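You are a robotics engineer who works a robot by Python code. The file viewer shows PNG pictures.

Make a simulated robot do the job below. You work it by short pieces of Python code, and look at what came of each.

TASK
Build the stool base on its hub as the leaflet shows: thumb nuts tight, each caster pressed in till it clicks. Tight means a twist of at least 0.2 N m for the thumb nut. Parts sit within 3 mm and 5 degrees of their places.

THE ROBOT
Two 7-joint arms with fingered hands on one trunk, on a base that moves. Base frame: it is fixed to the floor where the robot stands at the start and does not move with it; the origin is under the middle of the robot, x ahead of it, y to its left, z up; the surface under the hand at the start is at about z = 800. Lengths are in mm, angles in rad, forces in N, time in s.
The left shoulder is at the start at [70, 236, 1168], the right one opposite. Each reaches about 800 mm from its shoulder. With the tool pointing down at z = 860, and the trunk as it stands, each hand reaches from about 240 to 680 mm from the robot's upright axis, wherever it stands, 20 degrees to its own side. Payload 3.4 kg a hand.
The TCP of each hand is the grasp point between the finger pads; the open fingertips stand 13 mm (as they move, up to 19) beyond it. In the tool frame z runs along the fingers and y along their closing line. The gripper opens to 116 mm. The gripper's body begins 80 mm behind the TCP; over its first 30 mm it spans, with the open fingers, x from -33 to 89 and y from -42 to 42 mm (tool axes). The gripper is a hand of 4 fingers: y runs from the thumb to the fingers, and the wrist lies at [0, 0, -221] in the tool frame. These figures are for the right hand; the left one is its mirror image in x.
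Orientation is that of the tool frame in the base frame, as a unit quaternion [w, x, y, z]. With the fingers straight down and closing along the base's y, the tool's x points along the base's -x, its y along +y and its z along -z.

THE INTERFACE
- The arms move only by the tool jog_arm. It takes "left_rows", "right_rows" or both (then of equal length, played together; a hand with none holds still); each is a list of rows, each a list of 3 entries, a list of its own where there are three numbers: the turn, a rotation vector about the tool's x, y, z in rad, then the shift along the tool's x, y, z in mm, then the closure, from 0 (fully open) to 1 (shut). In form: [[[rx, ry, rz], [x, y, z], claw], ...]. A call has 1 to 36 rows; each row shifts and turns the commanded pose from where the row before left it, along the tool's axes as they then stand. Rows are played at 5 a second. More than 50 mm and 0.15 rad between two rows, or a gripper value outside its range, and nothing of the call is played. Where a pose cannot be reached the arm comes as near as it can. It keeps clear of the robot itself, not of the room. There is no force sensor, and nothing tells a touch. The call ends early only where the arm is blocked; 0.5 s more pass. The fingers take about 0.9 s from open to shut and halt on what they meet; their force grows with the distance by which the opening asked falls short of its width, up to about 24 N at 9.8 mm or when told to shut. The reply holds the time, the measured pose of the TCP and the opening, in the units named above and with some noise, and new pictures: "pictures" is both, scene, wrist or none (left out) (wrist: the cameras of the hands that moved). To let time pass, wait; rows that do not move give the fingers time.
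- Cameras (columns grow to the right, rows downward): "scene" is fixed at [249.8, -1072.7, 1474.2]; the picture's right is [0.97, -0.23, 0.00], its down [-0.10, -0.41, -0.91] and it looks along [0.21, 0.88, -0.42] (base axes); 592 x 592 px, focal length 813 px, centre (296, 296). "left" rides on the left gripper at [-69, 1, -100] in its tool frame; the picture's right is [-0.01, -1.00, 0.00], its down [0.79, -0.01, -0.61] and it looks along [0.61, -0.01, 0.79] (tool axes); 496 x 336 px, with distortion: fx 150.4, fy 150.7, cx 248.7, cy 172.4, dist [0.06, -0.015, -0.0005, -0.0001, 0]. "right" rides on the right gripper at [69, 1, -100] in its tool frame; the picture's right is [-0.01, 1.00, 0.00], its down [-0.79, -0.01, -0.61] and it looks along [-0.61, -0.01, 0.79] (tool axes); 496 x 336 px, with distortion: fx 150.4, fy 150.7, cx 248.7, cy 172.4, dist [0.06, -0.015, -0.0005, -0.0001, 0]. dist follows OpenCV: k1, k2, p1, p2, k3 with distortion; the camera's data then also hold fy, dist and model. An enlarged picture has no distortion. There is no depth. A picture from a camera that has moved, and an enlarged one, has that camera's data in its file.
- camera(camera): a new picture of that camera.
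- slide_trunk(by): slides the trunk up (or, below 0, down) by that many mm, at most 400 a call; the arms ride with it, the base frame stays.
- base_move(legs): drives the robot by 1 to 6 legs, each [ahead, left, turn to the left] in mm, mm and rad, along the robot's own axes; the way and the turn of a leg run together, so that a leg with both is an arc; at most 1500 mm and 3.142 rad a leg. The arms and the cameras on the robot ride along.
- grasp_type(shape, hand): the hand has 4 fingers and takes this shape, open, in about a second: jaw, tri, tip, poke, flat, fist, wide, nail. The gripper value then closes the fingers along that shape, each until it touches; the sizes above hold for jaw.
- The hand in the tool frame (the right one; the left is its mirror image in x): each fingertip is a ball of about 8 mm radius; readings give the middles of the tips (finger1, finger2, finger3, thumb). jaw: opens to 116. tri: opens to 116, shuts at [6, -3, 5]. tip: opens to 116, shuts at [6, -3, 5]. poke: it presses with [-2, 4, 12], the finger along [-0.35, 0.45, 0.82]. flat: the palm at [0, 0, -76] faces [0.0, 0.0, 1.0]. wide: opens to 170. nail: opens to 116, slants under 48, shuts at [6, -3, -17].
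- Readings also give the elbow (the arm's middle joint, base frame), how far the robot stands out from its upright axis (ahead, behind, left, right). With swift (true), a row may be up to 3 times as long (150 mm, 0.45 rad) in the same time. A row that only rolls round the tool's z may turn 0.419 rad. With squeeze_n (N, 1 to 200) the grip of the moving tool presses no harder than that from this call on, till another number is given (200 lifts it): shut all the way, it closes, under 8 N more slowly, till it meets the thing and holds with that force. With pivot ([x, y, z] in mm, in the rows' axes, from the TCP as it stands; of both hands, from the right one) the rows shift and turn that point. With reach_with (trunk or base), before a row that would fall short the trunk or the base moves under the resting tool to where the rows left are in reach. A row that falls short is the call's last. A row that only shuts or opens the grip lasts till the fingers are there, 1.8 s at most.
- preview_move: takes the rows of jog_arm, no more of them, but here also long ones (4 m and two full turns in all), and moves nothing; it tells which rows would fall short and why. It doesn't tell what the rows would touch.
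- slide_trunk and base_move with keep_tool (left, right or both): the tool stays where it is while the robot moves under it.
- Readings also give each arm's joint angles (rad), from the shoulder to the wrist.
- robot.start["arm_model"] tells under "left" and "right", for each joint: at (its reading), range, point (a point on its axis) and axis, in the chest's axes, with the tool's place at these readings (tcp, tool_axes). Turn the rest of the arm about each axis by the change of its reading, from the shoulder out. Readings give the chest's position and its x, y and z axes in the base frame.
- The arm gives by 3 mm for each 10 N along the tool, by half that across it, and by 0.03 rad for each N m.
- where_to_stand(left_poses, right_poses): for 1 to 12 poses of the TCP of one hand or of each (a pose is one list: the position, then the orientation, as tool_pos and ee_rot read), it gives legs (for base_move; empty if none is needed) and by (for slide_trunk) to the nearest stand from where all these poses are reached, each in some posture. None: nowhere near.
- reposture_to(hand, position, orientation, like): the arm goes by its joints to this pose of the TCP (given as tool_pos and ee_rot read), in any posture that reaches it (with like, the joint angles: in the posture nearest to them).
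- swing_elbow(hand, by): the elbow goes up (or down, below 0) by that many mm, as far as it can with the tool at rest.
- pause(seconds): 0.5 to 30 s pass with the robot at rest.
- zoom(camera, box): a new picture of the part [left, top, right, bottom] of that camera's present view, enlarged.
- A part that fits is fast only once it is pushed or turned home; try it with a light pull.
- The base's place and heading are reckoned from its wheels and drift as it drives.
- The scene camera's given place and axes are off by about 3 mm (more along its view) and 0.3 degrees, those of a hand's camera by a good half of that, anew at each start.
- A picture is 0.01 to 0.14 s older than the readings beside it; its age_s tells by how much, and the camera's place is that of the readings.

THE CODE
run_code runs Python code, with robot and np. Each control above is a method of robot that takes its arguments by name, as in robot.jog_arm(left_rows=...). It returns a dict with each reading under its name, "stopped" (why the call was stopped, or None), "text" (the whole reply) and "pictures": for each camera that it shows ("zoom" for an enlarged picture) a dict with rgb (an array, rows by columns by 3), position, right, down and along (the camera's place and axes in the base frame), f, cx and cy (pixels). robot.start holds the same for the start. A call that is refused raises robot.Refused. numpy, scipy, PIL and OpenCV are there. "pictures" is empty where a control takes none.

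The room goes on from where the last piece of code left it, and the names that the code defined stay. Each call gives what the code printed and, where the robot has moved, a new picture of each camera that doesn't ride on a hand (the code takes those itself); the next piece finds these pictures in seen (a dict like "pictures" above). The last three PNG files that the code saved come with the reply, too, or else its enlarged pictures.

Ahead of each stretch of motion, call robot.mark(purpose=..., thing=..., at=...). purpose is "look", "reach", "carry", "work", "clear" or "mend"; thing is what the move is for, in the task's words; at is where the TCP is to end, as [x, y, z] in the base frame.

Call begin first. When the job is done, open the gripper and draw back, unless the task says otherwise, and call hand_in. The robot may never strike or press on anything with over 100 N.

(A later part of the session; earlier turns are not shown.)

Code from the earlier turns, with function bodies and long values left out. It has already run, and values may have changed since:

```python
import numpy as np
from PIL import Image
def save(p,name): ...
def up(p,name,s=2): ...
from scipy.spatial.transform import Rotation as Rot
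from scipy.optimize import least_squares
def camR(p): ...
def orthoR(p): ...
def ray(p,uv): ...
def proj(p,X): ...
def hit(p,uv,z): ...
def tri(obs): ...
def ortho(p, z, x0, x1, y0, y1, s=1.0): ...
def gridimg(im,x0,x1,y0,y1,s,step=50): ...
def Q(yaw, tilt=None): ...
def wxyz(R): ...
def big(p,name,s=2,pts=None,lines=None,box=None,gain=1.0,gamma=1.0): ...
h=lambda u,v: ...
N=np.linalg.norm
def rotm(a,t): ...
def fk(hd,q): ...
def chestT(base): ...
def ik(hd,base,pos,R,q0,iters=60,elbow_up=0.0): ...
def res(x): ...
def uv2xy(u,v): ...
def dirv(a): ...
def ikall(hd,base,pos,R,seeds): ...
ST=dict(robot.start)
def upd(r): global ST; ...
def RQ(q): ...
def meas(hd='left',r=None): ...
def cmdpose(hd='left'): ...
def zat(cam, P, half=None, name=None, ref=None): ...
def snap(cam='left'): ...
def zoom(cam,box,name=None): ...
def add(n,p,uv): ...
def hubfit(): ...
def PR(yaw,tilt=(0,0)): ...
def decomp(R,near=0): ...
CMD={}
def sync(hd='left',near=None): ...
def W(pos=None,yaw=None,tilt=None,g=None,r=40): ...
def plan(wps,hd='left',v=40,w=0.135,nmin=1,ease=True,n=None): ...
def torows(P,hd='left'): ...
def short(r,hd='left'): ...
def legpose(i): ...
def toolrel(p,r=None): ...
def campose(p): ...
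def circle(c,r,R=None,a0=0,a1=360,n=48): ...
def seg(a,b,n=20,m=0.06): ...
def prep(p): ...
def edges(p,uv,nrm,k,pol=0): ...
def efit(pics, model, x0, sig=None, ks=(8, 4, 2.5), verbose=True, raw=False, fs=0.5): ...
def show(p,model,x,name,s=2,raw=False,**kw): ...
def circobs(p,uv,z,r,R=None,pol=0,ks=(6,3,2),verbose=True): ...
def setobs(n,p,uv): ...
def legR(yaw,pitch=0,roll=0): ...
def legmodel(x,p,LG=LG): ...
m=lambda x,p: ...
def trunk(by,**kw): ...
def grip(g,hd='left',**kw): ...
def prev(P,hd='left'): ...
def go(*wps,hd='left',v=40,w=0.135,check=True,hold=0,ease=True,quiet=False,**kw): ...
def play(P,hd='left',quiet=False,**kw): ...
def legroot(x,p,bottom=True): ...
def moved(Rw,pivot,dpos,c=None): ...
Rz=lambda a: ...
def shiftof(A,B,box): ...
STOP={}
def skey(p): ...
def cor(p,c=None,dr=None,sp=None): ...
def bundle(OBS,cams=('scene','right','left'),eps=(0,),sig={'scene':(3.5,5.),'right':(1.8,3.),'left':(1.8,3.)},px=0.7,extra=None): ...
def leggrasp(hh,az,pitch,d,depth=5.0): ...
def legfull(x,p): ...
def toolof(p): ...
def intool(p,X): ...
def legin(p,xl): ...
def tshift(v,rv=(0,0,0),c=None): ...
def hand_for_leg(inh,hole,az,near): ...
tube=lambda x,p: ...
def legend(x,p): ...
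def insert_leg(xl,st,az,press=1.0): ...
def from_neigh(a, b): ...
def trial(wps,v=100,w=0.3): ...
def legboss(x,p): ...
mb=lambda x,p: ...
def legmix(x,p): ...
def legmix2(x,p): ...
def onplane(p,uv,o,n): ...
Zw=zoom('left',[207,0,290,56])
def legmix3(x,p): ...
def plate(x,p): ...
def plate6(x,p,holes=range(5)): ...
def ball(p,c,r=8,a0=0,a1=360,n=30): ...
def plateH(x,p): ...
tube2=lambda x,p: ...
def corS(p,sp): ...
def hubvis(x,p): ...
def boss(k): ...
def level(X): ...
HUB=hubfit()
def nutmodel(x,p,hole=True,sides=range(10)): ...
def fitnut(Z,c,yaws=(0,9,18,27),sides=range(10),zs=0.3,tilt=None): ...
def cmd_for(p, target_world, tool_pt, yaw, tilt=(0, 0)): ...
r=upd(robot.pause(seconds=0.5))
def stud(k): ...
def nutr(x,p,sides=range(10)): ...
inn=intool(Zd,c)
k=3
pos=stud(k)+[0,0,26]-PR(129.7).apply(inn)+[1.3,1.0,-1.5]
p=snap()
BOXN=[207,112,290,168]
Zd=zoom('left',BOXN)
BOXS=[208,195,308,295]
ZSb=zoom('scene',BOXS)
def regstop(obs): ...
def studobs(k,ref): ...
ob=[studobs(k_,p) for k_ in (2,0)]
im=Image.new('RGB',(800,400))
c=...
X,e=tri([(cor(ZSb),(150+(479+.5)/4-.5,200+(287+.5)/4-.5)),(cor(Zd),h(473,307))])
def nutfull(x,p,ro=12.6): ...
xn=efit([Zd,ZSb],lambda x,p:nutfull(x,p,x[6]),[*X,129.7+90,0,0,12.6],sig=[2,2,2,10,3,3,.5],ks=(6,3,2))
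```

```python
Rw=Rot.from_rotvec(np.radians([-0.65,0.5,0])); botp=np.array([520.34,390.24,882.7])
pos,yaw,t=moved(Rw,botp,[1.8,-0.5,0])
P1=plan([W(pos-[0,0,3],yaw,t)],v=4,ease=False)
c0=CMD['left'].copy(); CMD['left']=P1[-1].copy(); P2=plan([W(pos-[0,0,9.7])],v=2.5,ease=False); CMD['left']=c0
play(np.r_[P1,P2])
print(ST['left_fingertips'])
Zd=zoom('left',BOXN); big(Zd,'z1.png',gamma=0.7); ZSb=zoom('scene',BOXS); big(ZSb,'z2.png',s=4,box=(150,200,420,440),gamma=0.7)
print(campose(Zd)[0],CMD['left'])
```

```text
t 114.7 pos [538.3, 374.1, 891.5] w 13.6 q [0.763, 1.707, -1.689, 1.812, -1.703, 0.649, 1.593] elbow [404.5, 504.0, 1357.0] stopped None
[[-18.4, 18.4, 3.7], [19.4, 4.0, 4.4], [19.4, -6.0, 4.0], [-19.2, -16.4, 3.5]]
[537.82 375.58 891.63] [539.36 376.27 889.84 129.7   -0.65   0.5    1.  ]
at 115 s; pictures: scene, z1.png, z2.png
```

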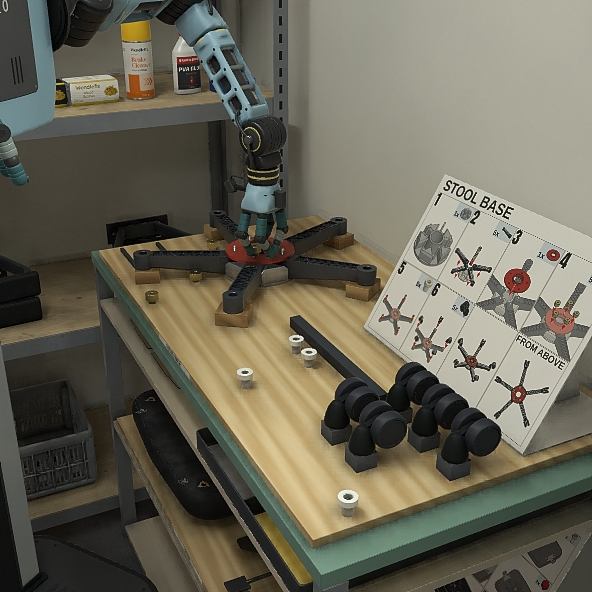

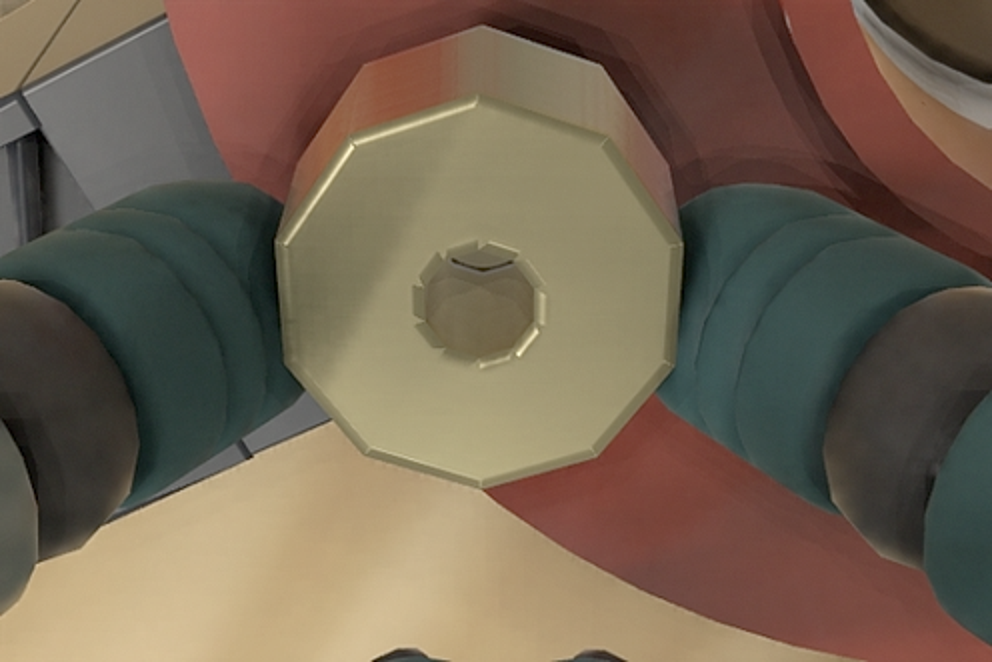

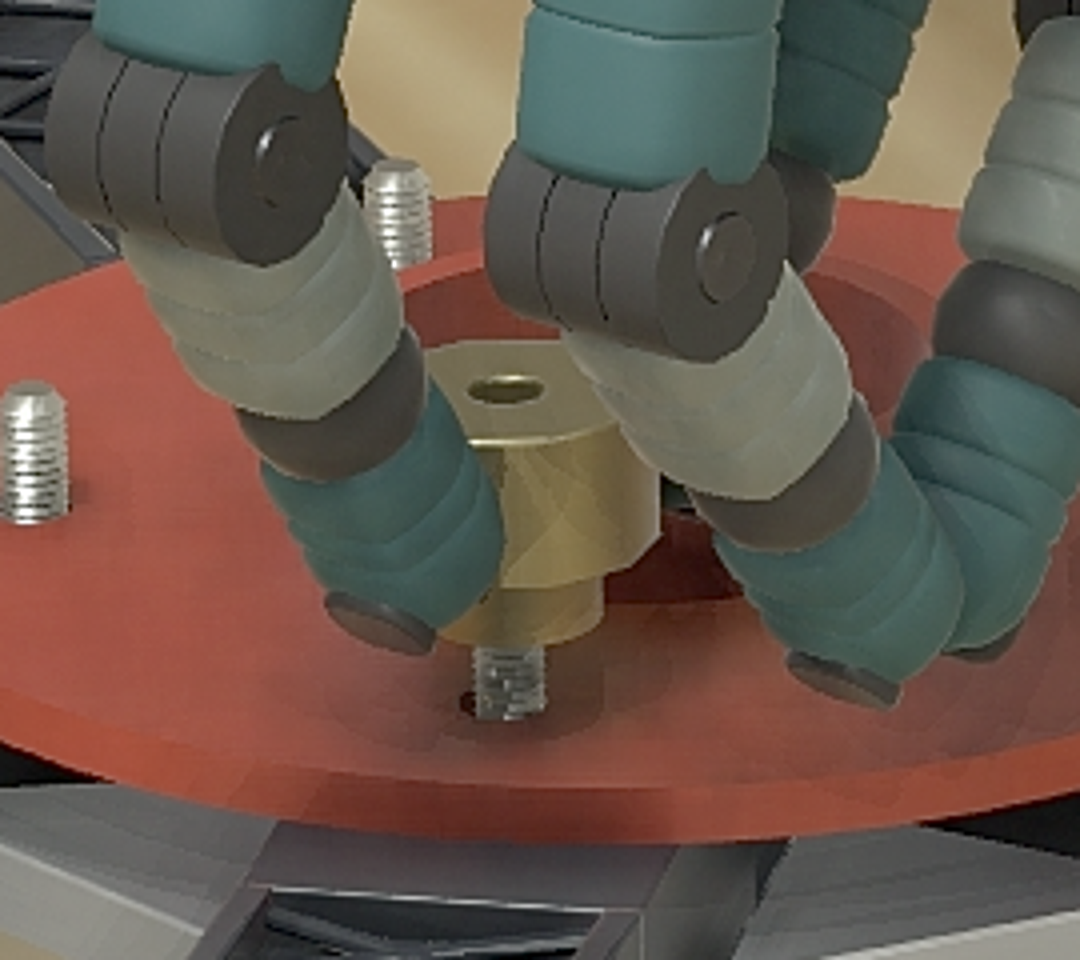

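```python
def arc(dyaw,piv,dz=0,n=None,g=None,step=8.3,c=None,dzprof=None):
    c=(CMD['left'] if c is None else c).copy(); pw=c[:3]+PR(c[3],c[4:6]).apply(piv)
    n=n or int(np.ceil(abs(dyaw)/step)); out=[]
    for i in range(1,n+1):
        f=i/n; Rw=Rz(dyaw*f); z=dz*(f if dzprof is None else dzprof(f))
        pos=Rw.apply(c[:3]-pw)+pw+[0,0,z]; tl=Rw.apply([c[4],c[5],0])[:2]
        out.append(np.r_[pos,c[3]+dyaw*f,tl,c[6] if g is None else g])
    return np.array(out)
def nut_scene(k,z0,Z=None,ks=(6,3,2)):
    Z=Z or zoom('scene',BOXS); s_=stud(k)
    m=lambda x,p:[circle((s_[0]+x[0]*0.97,s_[1]-x[0]*0.23,x[1]),3.3,n=20),circle((s_[0]+x[0]*0.97,s_[1]-x[0]*0.23,x[1]-20),7.3,a0=235,a1=290,n=16)]
    x=efit([Z],m,[0,z0],ks=ks,verbose=False); return x,Z,m
x,Z,m=nut_scene(3,893.5,ZSb); print('nut top',x)
robot.mark(purpose='work',thing='thumb nut',at=[float(a) for a in stud(3)+[0,0,10]])
PIV=np.array([-21.6,1.5,0])
Pa=arc(-20,PIV); Pb=arc(-44,PIV,dz=-3,c=Pa[-1])
play(np.r_[Pa,Pb]); print(ST['left_fingertips'])
Zd=zoom('left',BOXN); big(Zd,'z1.png',gamma=0.7)
x,Z,m=nut_scene(3,891.5); print('nut top',x); show(Z,m,x,'z2.png',s=4,box=(150,200,420,440),gamma=0.7)
print(campose(Zd)[0],decomp(campose(Zd)[1],60),CMD['left'])
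```

```text
nut top [ -0.12 893.61]
t 117.0 pos [515.8, 370.5, 887.9] w 12.7 q [0.677, 1.714, -1.644, 1.888, -1.805, 0.639, 0.609] elbow [408.1, 506.3, 1355.4] stopped None
[[-18.4, 18.4, 3.7], [19.4, 4.0, 4.4], [19.4, -6.0, 4.0], [-19.2, -16.4, 3.5]]
nut top [ -2.55 889.85]
[514.62 369.1  888.48] (np.float64(66.08436676328961), array([0.16, 0.93])) [516.89 371.63 886.84  65.7    0.16   0.8    1.  ]
at 117 s; pictures: scene, z1.png, z2.png
```

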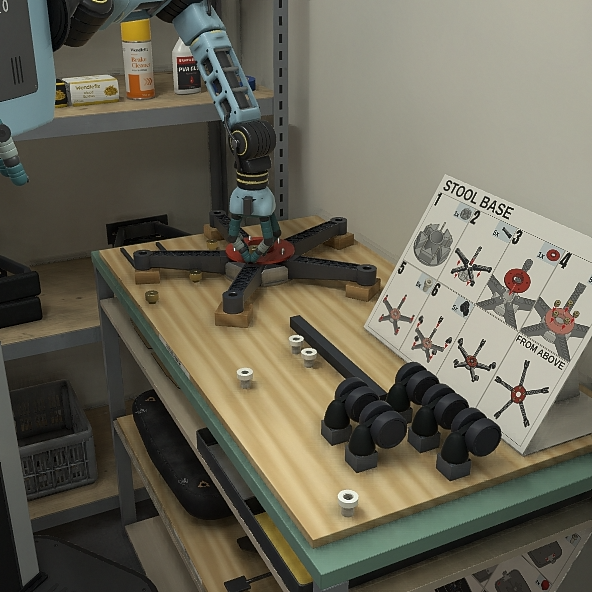

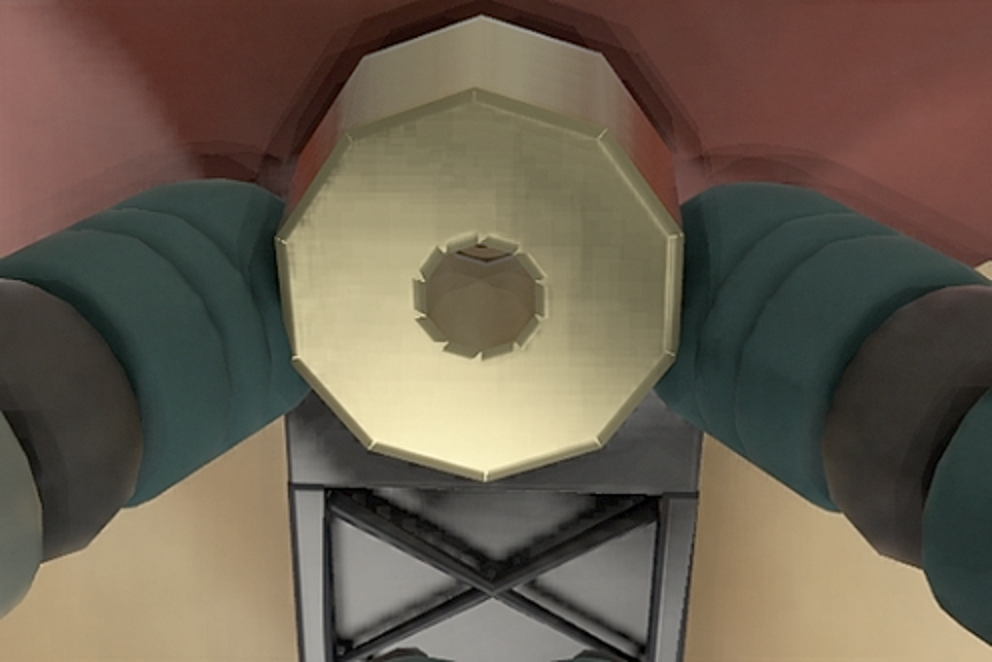

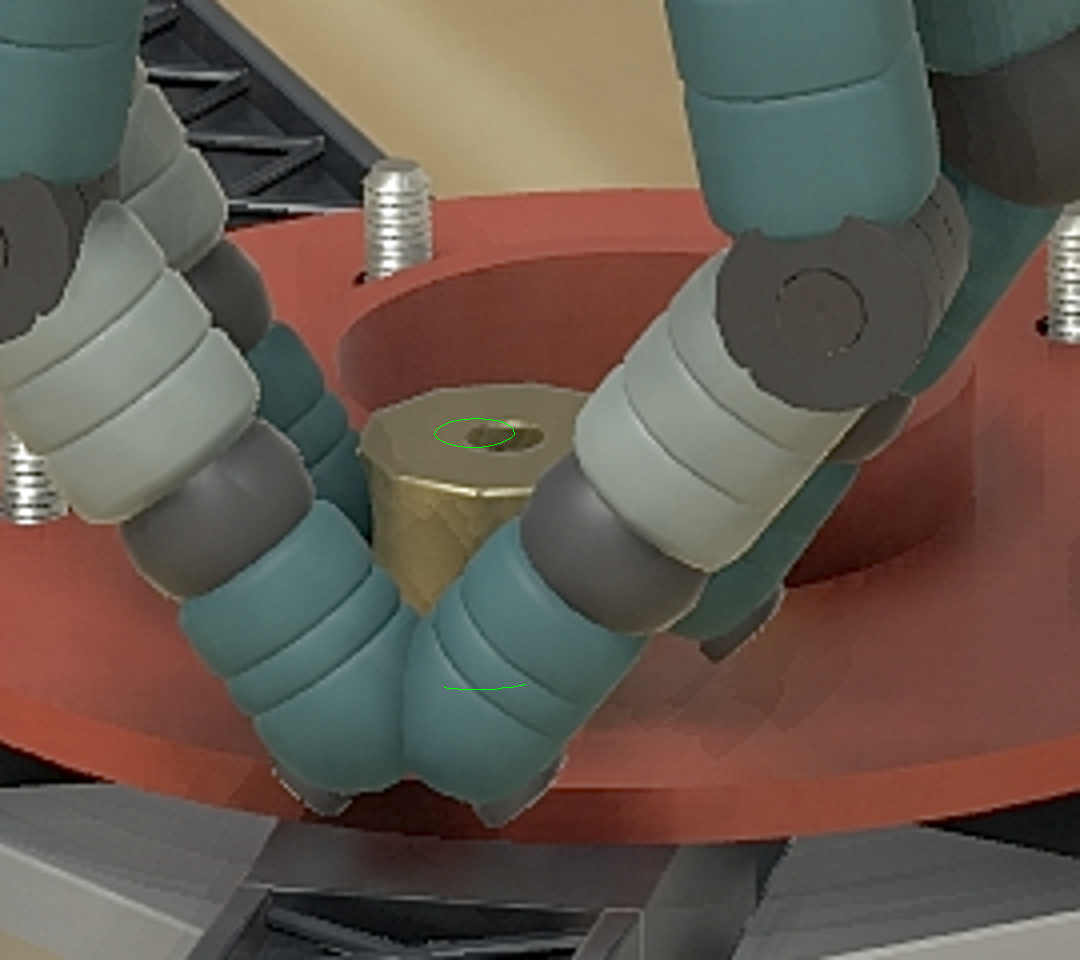

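```python
def zfrom(Z,uv,k):
    X,e=tri([(cor(Z),uv),(dict(position=stud(k)+[0,0,500],right=[1,0,0],down=[0,-1,0],along=[0,0,-1],f=100,cx=0,cy=0),(0,0))]); return round(X[2],2),e[0]
c4=lambda u,v:(150+(u+.5)/4-.5,200+(v+.5)/4-.5)
print(zfrom(ZSb,c4(505,388),3),zfrom(Z,c4(505,436),3))
play(np.r_[arc(-42,PIV,dz=-2.5)]); print(ST['left_fingertips'])
Zd=zoom('left',BOXN); big(Zd,'z1.png',gamma=0.7)
Z=zoom('scene',BOXS); big(Z,'z2.png',s=4,box=(150,200,420,440),gamma=0.7)
print(campose(Zd)[0],decomp(campose(Zd)[1],60),CMD['left'])
```

```text
(np.float64(893.85), 0.02) (np.float64(889.58), 0.02)
t 118.8 pos [503.5, 381.4, 885.4] w 13.6 q [0.688, 1.74, -1.693, 1.922, -1.869, 0.613, -0.08] elbow [400.6, 509.5, 1362.7] stopped None
[[-19.8, 17.4, 4.2], [19.4, 4.0, 4.4], [19.4, -6.0, 4.0], [-18.2, -14.8, 2.7]]
[501.91 379.85 887.17] (np.float64(23.686964440104987), array([0.91, 0.46])) [505.23 381.88 884.34  23.7    0.66   0.49   1.  ]
at 119 s; pictures: scene, z1.png, z2.png
```

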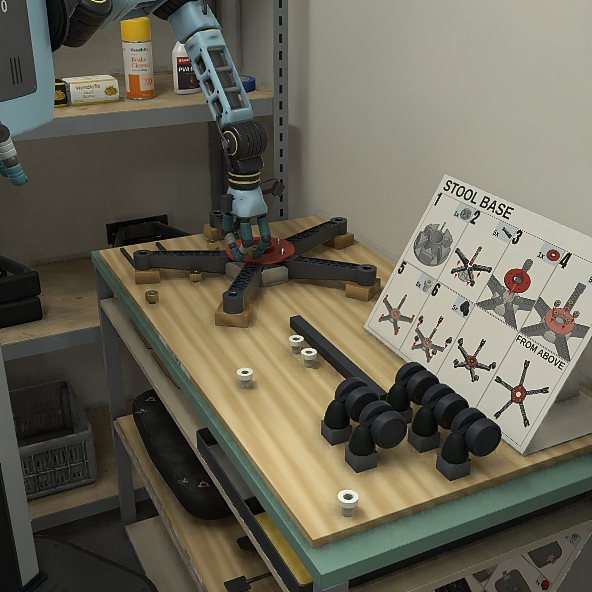

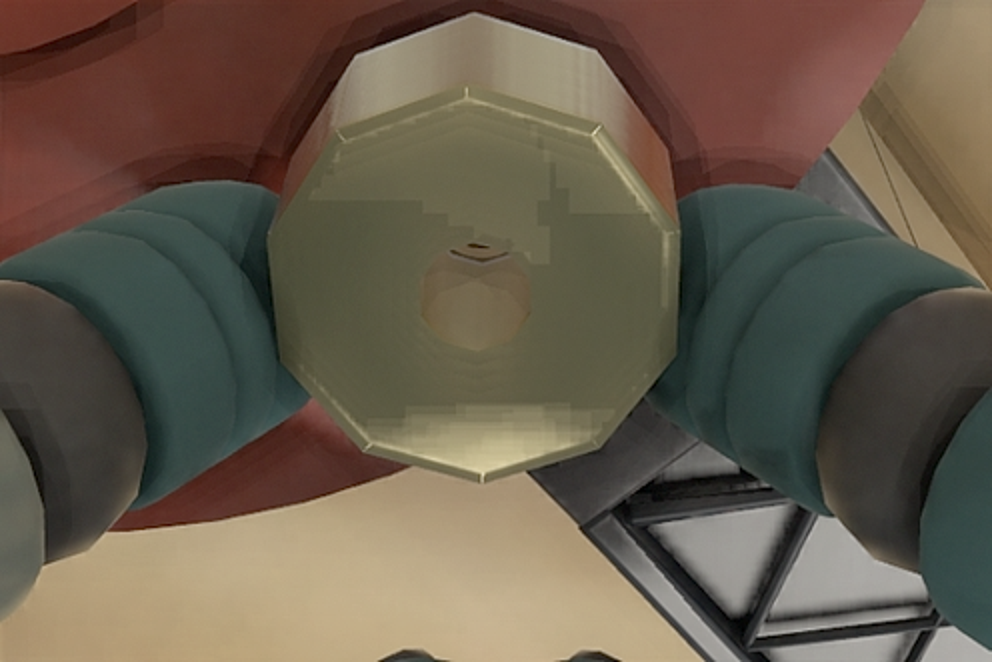

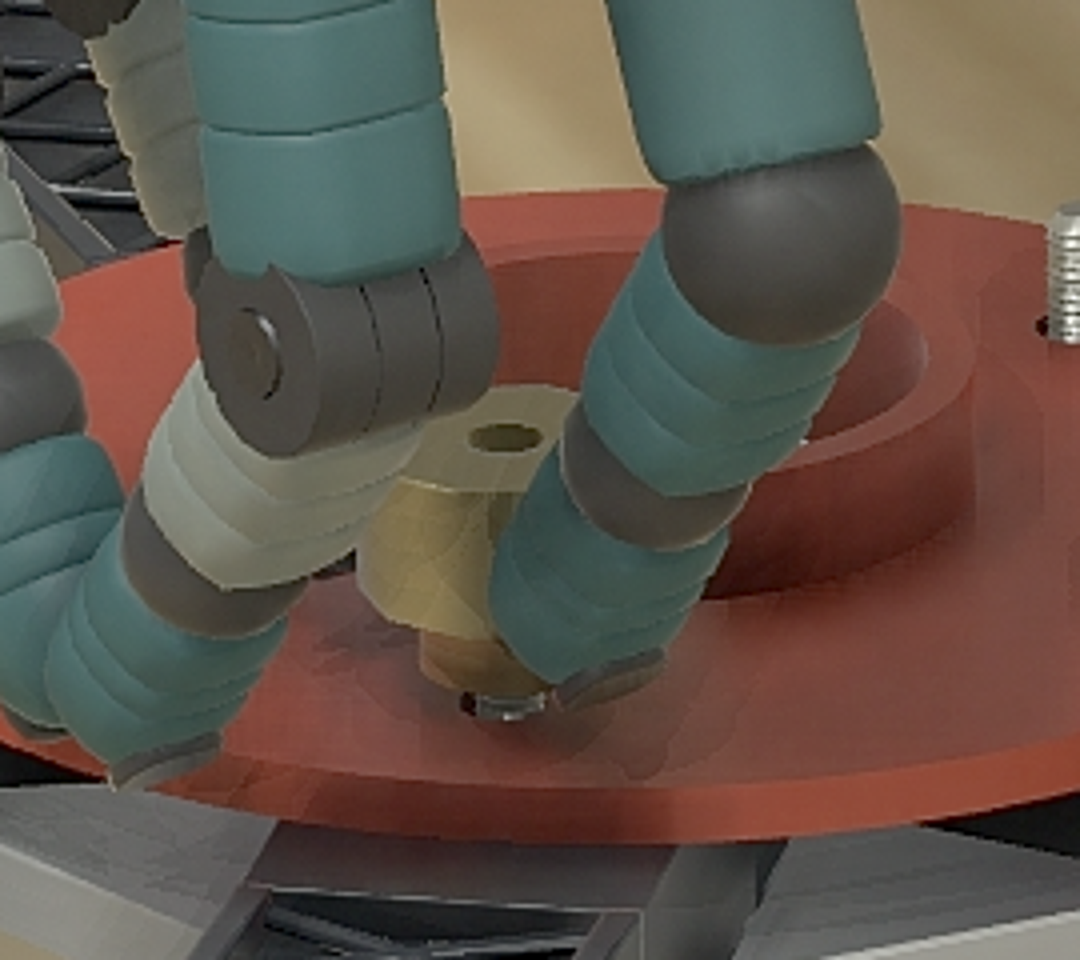

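```python
print(zfrom(Z,c4(505,437),3))
def nut_in_tool(ztop,guess=(-19.5,0.8),name=None):
    Z=zoom('left',BOXN); a,R=toolof(Z); c=a+R.apply([guess[0],guess[1],0]); c[2]=ztop
    psi=decomp(R,CMD['left'][3])[0]; best=None
    for y in (0,9,18,27):
        m=lambda x,p:nutfull(np.r_[x[:4],0,0],p)
        x=efit([Z],m,[*c,psi+90+y],sig=[4,4,3,20],ks=(14,7,4,2),verbose=False); sc=[]
        for Ln in m(x,Z):
            uv=proj(cor(Z),Ln); d=np.gradient(uv,axis=0); d/=N(d,axis=1,keepdims=True); t,ok,b=edges(Z,uv,np.c_[d[:,1],-d[:,0]],2); sc+=list(np.minimum(b,10)*(np.abs(t)<1))
        if best is None or np.mean(sc)>best[0]: best=(np.mean(sc),x)
    x=best[1]
    if name: show(Z,m,x,name,gamma=0.7)
    return intool(Z,x[:3]),x[3]%36,(x[3]-psi-90+18)%36-18,best[0],psi
def pose_about(pw,yaw,z,g,piv):
    pos=np.r_[pw[:2],0]-PR(yaw).apply(np.r_[piv[:2],0]); return np.r_[pos[:2],z,yaw,0,0,g]
PIV=np.array([-19.3,0.9,0]); GO=0.725
pw=CMD['left'][:3]+PR(CMD['left'][3],CMD['left'][4:6]).apply([-21.9,1.6,0]); print(pw)
c=CMD['left'].copy(); c[6]=GO
P=[c]+[pose_about(pw,y,887.3,GO,PIV) for y in (35,57,79,99,114,114)]
play(np.array(P),swift=True)
print(nut_in_tool(889.5,name='z1.png'),ST['left_fingertips'])
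Z=zoom('scene',BOXS); big(Z,'z2.png',s=4,box=(150,200,420,440),gamma=0.7)
Zw=zoom('left',[170,70,330,200]); big(Zw,'z3.png',gamma=0.7)
```

```text
(np.float64(889.49), 0.02)
[524.64 392.15 884.29]
t 121.5 pos [532.7, 375.1, 888.8] w 31.4 q [0.705, 1.707, -1.651, 1.843, -1.77, 0.635, 1.398] elbow [407.6, 502.8, 1356.7] stopped None
Traceback (most recent call last):
  File "code78", line 22, in <module>
    print(nut_in_tool(889.5,name='z1.png'),ST['left_fingertips'])
          ~~~~~~~~~~~^^^^^^^^^^^^^^^^^^^^^
  File "code78", line 8, in nut_in_tool
    x=efit([Z],m,[*c,psi+90+y],sig=[4,4,3,20],ks=(14,7,4,2),verbose=False); sc=[]
  File "code21", line 39, in efit
    s=least_squares(res,x,loss='cauchy',f_scale=max(fs,k/6)); x=s.x
  File "code21", line 36, in res
    r=[(((proj(c,np.concatenate([l for l,_ in lines(x,p)]))-tg)*nn).sum(1))[ok] for p,c,(tg,nn,ok) in zip(pics,cp,T)]
          ~~~~~~~~~~~~~~~~~~~~~~~~~~~~~~~~~~~~~~~~~~~~~~~~~^~~
ValueError: operands could not be broadcast together with shapes (105,2) (110,2)
at 121 s; pictures: scene, 328_zoom.png
```

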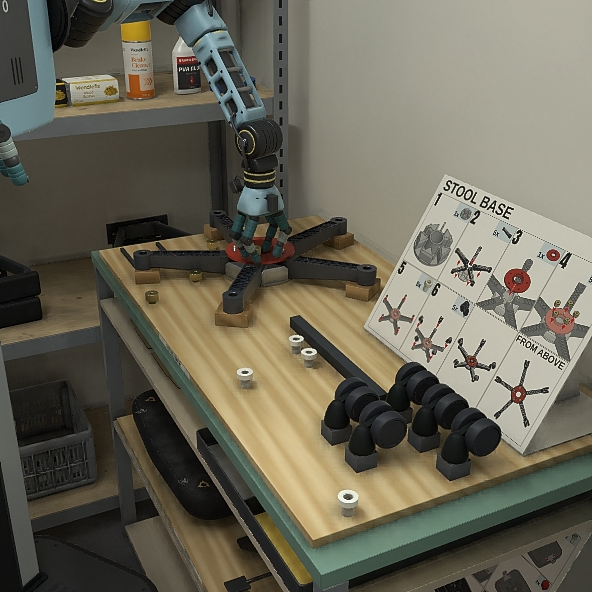

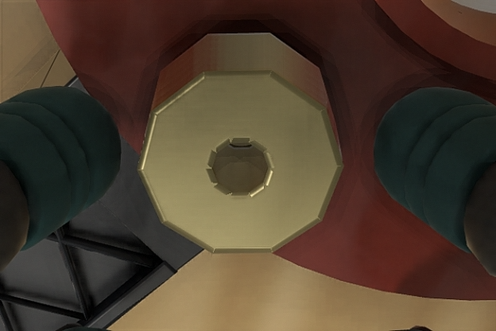

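```python
def nutmaker(x0,p,ro=12.6):
    dc=np.degrees(np.arctan2(*(cor(p)['position']-x0[:3])[1::-1]))-x0[3]
    near=[abs((36*i-dc+180)%360-180)<56 for i in range(10)]; far=[abs((36*i-dc+180)%360-180)>76 for i in range(10)]
    def m(x,p):
        R=legR(x[3]) if len(x)<5 else Rot.from_rotvec(np.radians([x[4],x[5],0]))*legR(x[3])
        if p['cam']!='left': return [R.apply(circle((0,0,0),3.3,n=20))+x[:3]]
        Ls=[]
        for i in range(10):
            A,B=ro*dirv(36*i-18),ro*dirv(36*i+18)
            if near[i]: Ls+=[seg(A-[0,0,13],B-[0,0,13],9,.12),seg(A*.975,B*.975,5,.15)]
            elif far[i]: Ls.append(seg(A-[0,0,.5],B-[0,0,.5],9,.12))
        return [R.apply(l)+x[:3] for l in Ls]
    return m
def score(Z,Ls,k=2):
    sc=[]
    for Ln in Ls:
        uv=proj(cor(Z),Ln); d=np.gradient(uv,axis=0); d/=N(d,axis=1,keepdims=True); t,ok,b=edges(Z,uv,np.c_[d[:,1],-d[:,0]],k); sc+=list(np.minimum(b,10)*(np.abs(t)<1))
    return float(np.mean(sc))
def nutfit(Z,c,zs=3.,yaws=(0,9,18,27),ks=(14,7,4,2),name=None):
    best=None
    for y in yaws:
        x0=np.r_[c,y]; m=nutmaker(x0,Z); x=efit([Z],m,x0,sig=[4,4,zs,20],ks=ks,verbose=False); sc=score(Z,m(x,Z))
        if best is None or sc>best[0]: best=(sc,x,m)
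    sc,x,m=best
    if name: show(Z,m,x,name,gamma=0.7)
    return x,sc
def nut_in_tool(ztop=None,guess=(-19.5,0.8,-0.5),name=None,box=None):
    Z=zoom('left',box or BOXN); a,R=toolof(Z); c=a+R.apply(guess); psi=decomp(R,CMD['left'][3])[0]
    x,sc=nutfit(Z,c,name=name)
    return intool(Z,x[:3]),round(x[3]%36,1),round((x[3]-psi-90+18)%36-18,1),round(sc,1),round(psi,2)
print(nut_in_tool(name='z1.png'),ST['left_fingertips'])
Z=zoom('scene',BOXS); big(Z,'z2.png',s=4,box=(150,200,420,440),gamma=0.7)
Zw=zoom('left',[170,70,330,200]); big(Zw,'z3.png',gamma=0.7)
```

```text
(array([-19.03,   1.29,   1.02]), np.float64(7.9), np.float64(-16.3), 7.1, np.float64(114.25)) [[-19.1, 23.6, 4.9], [18.7, 24.3, 5.3], [18.7, -23.7, 4.3], [-19.0, -23.6, 5.1]]
at 121 s; pictures: z1.png, z2.png, z3.png
```

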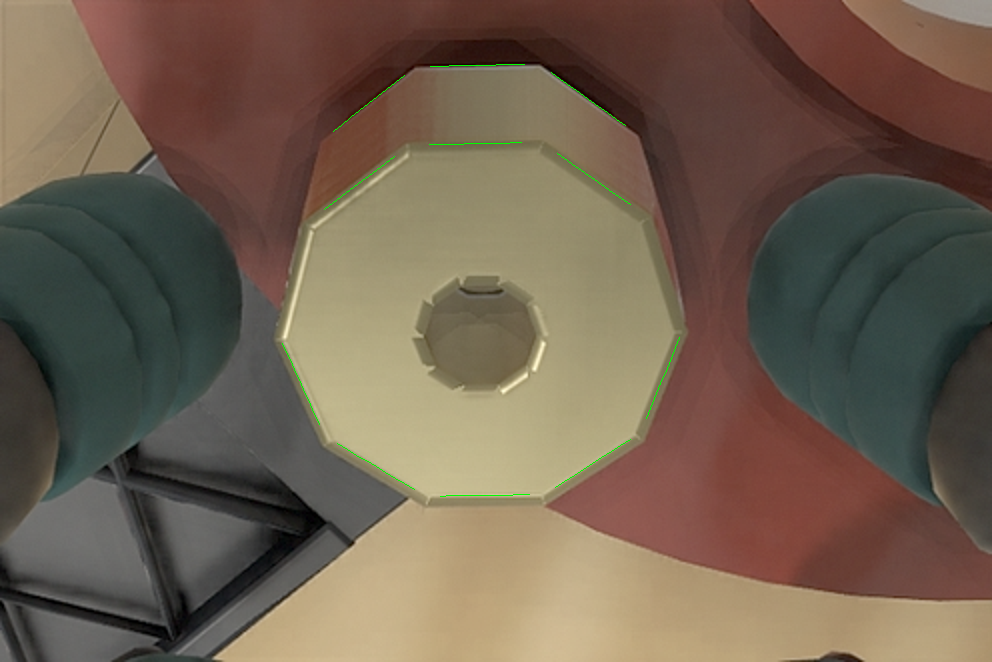

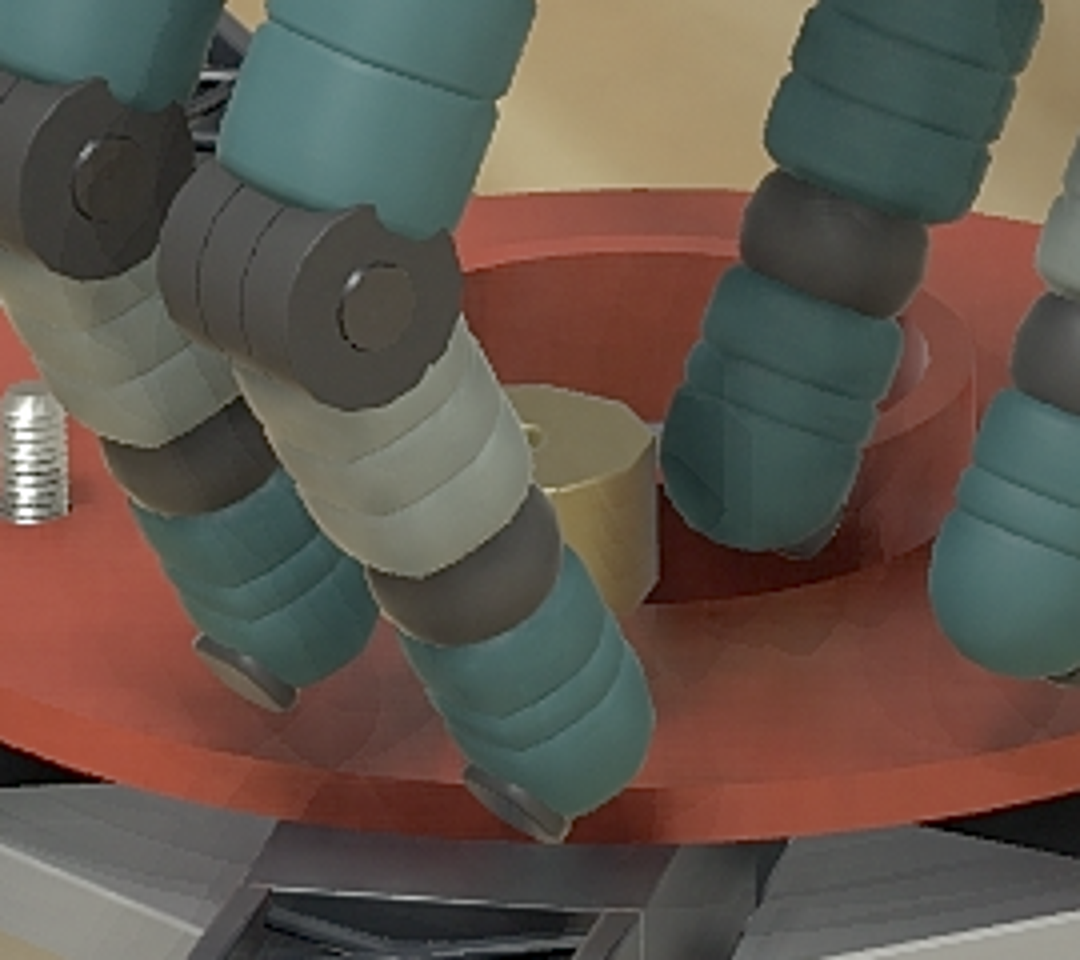

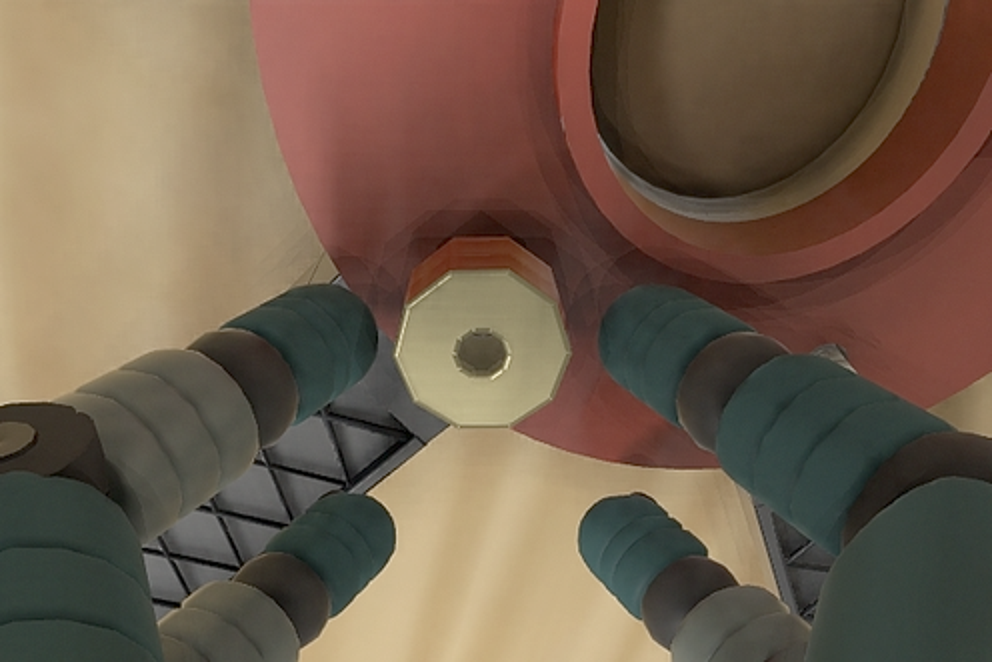

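```python
def nutz(k,z0,name=None):
    # height of the nut's top from the scene camera, by its hole and far rim
    s_=stud(k); Z=zat('scene',np.array([[s_[0],s_[1],886.]]))
    if name:
        u,v=proj(cor(Z),[s_[0],s_[1],884])[0].astype(int)
        big(cor(Z),name,s=5,box=(u-90,v-80,u+90,v+80),gamma=0.7,lines=[circle((s_[0],s_[1],z0),3.3),circle((s_[0],s_[1],z0),12.3,a0=20,a1=140),circle((s_[0],s_[1],z0-20),7.3,a0=200,a1=320)])
    return Z
t0=ST['t']
GC=0.86
play(pose_about(pw,114,887.3,GC,PIV)[None]); print(ST['left_fingertips'],ST['t']-t0)
Zd=zoom('left',BOXN); big(Zd,'z3.png',gamma=0.7)
P=[pose_about(pw,y,z,GC,PIV) for y,z in ((100,886.7),(79,886.5),(57,886.4),(35,886.3),(16,886.3),(16,886.3))]
play(np.array(P),swift=True); print(ST['left_fingertips'],ST['t']-t0)
print(nut_in_tool(name='z1.png'))
Z=nutz(3,889.3,'z2.png')
```

```text
t 122.7 pos [531.5, 374.1, 887.4] w 18.7 q [0.705, 1.707, -1.653, 1.841, -1.77, 0.632, 1.398] elbow [405.6, 504.4, 1356.0] stopped None
[[-18.2, 17.9, 3.7], [19.0, 6.1, -0.1], [19.2, -7.5, 0.6], [-19.4, -16.9, 4.3]] 1.2000000000000028
t 124.4 pos [504.7, 385.7, 887.5] w 18.4 q [0.672, 1.752, -1.691, 1.915, -1.848, 0.578, -0.239] elbow [400.2, 508.6, 1366.3] stopped None
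[[-19.3, 17.8, 5.2], [18.7, 10.0, 2.1], [19.8, -10.1, 1.8], [-19.8, -17.0, 4.3]] 2.9000000000000057
(array([-18.65,   1.15,   0.72]), np.float64(19.5), np.float64(-14.8), 6.8, np.float64(16.25))
at 124 s; pictures: scene, z3.png, z1.png, z2.png
```

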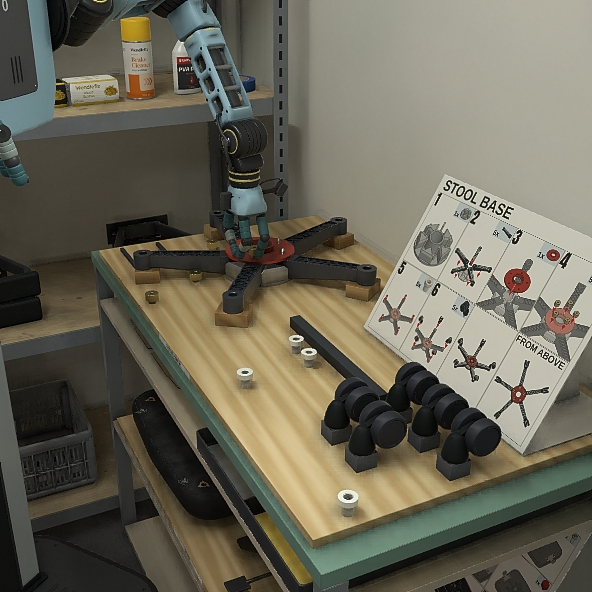

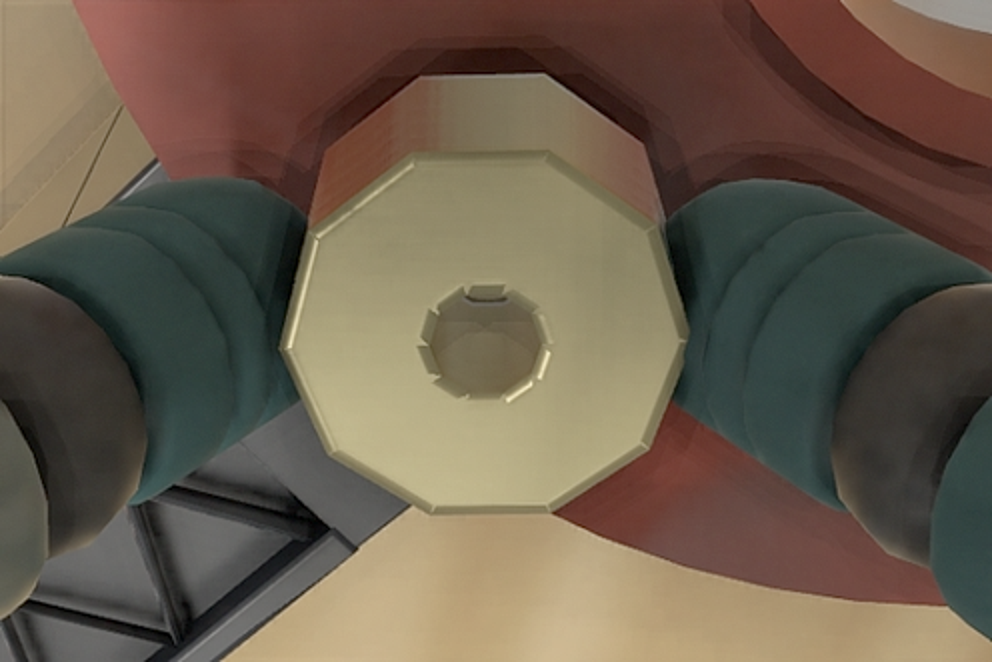

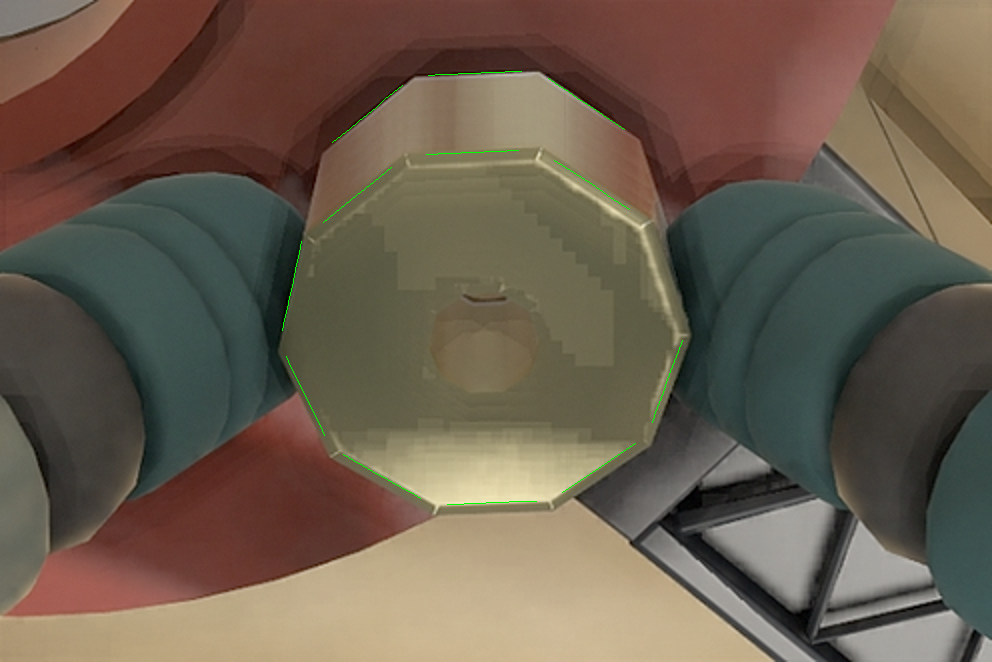

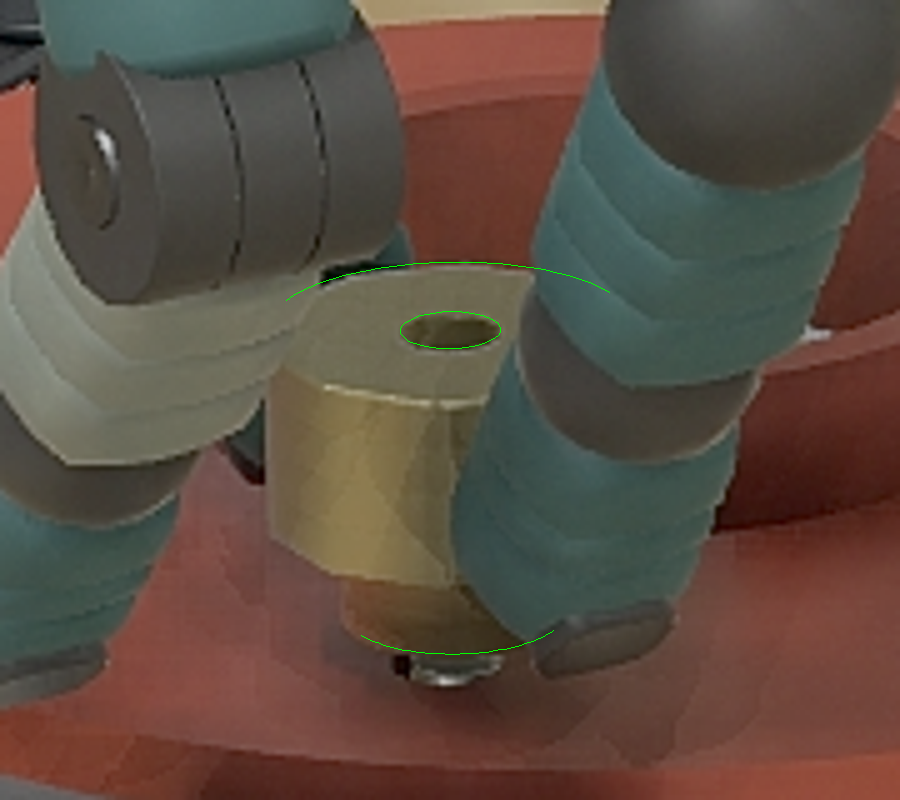

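```python
def stroke_rows(pw,mid,z,piv=PIV,half=49,gc=0.86,push=0.7,first_open=True):
    hi,lo=mid+half,mid-half; rows=[]
    if first_open: c=pose_about(pw,lo,z-push,GO,piv); rows.append(c)
    rows+=[pose_about(pw,lo+(hi-lo)*f,z,GO,piv) for f in (.19,.43,.67,.89,1)]
    rows.append(pose_about(pw,hi,z,gc,piv))
    rows+=[pose_about(pw,hi-(hi-lo)*f,z-push*min(1,2*f),gc,piv) for f in (.19,.43,.67,.89,1)]
    return rows
def strokes(n,pw,mid,z,piv=PIV,feed=0.27,**kw):
    P=[]
    for i in range(n):
        rows=stroke_rows(pw,mid,z-feed*i,piv,**kw)
        prevp=CMD['left'] if not P else P[-1]; rows[0]=np.r_[prevp[:6],GO]; P+=rows
    t0=ST['t']; play(np.array(P),swift=True); print('took',round(ST['t']-t0,1)); return z-feed*n
def holez(k,z0,Z):
    s_=stud(k); m=lambda x,p:[circle((s_[0]+x[0]*0.97,s_[1]-x[0]*0.23,x[1]),3.25,n=24)]
    x=efit([Z],m,[0,z0],sig=[.3,3],ks=(3,2,1.5),verbose=False); return x.round(2)
print(holez(3,889.3,Z))
zc=strokes(3,pw,65,887.0)
print(nut_in_tool(name='z1.png'))
Z=nutz(3,888.4,'z2.png'); print(holez(3,888.4,Z))
```

```text
[ -0.15 889.09]
t 135.9 pos [505.0, 385.5, 887.2] w 18.3 q [0.639, 1.752, -1.658, 1.918, -1.85, 0.579, -0.23] elbow [400.4, 509.1, 1365.0] stopped None
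took 11.5
(array([-19.18,   1.21,  -1.12]), np.float64(23.1), np.float64(-11.3), 8.2, np.float64(16.36))
[ -0.07 888.37]
at 136 s; pictures: scene, z1.png, z2.png
```

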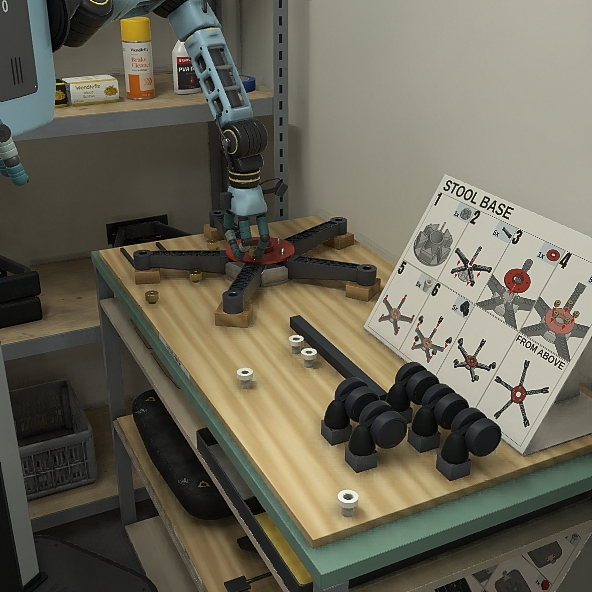

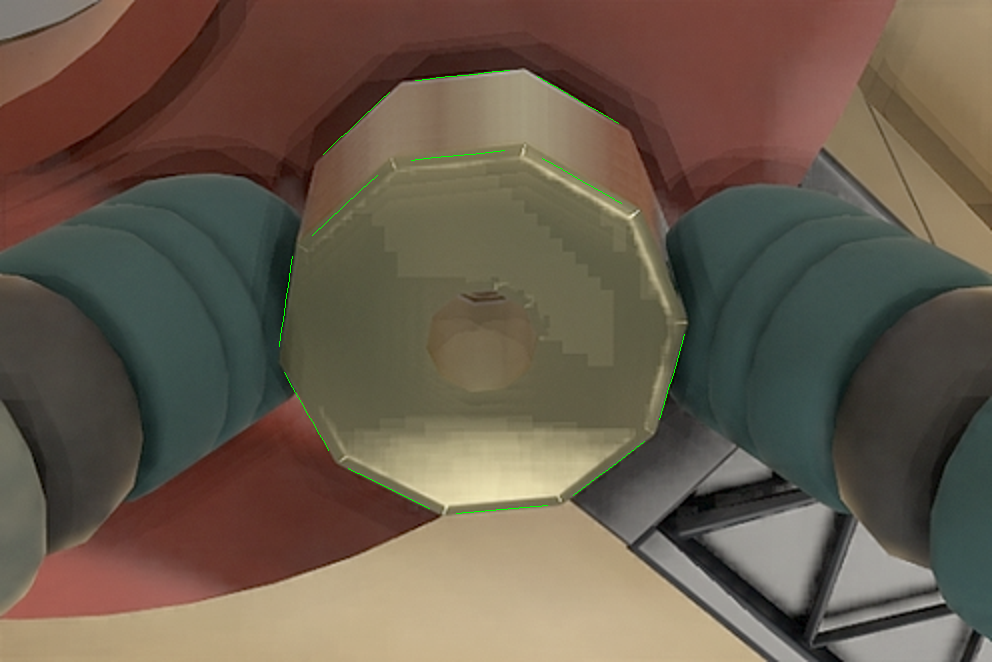

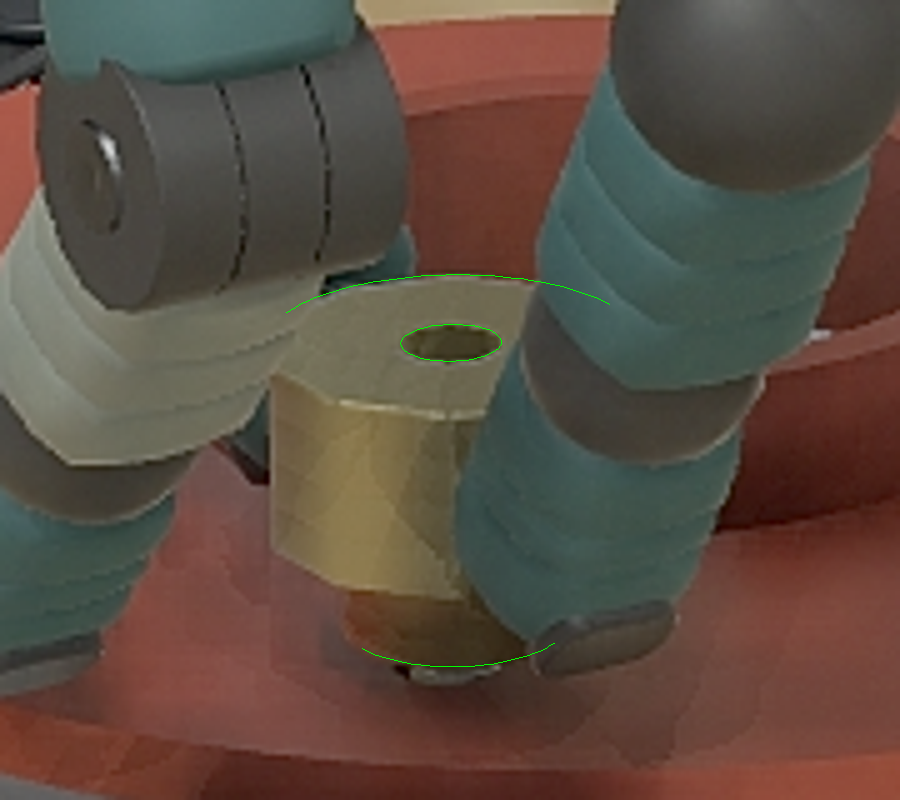

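```python
def strokes(n,pw,mid,z,piv=PIV,feed=0.26,half=49,gc=0.86,push=0.6,go_=None):
    go_=go_ or GO; P=[]; hi,lo=mid+half,mid-half
    for i in range(n):
        zi=z-feed*i; prevp=CMD['left'] if not P else P[-1]
        a=np.r_[prevp[:6],go_]; a[2]+=0.25; P.append(a)
        P+=[pose_about(pw,prevp[3]+(hi-prevp[3])*f,zi,go_,piv) for f in (.04,.27,.51,.75,.95)]
        P+=[pose_about(pw,hi,zi-0.1,gc,piv),pose_about(pw,hi-1,zi-0.3,gc,piv)]
        P+=[pose_about(pw,hi-(hi-lo)*f,zi-push,gc,piv) for f in (.25,.5,.75,1.)]
    t0=ST['t']; play(np.array(P),swift=True); print('took',round(ST['t']-t0,1)); return z-feed*n
zc=strokes(3,pw,65,zc)
print(nut_in_tool(name='z1.png')); Z=nutz(3,887.6,'z2.png'); print(holez(3,887.6,Z))
```

```text
t 145.5 pos [504.5, 385.1, 886.0] w 18.9 q [0.651, 1.751, -1.676, 1.911, -1.843, 0.569, -0.243] elbow [400.4, 509.1, 1365.0] stopped None
took 9.6
(array([-18.32,   0.82,   0.81]), np.float64(12.2), np.float64(14.0), 7.0, np.float64(16.17))
[ -0.11 887.64]
at 146 s; pictures: scene, z1.png, z2.png
```

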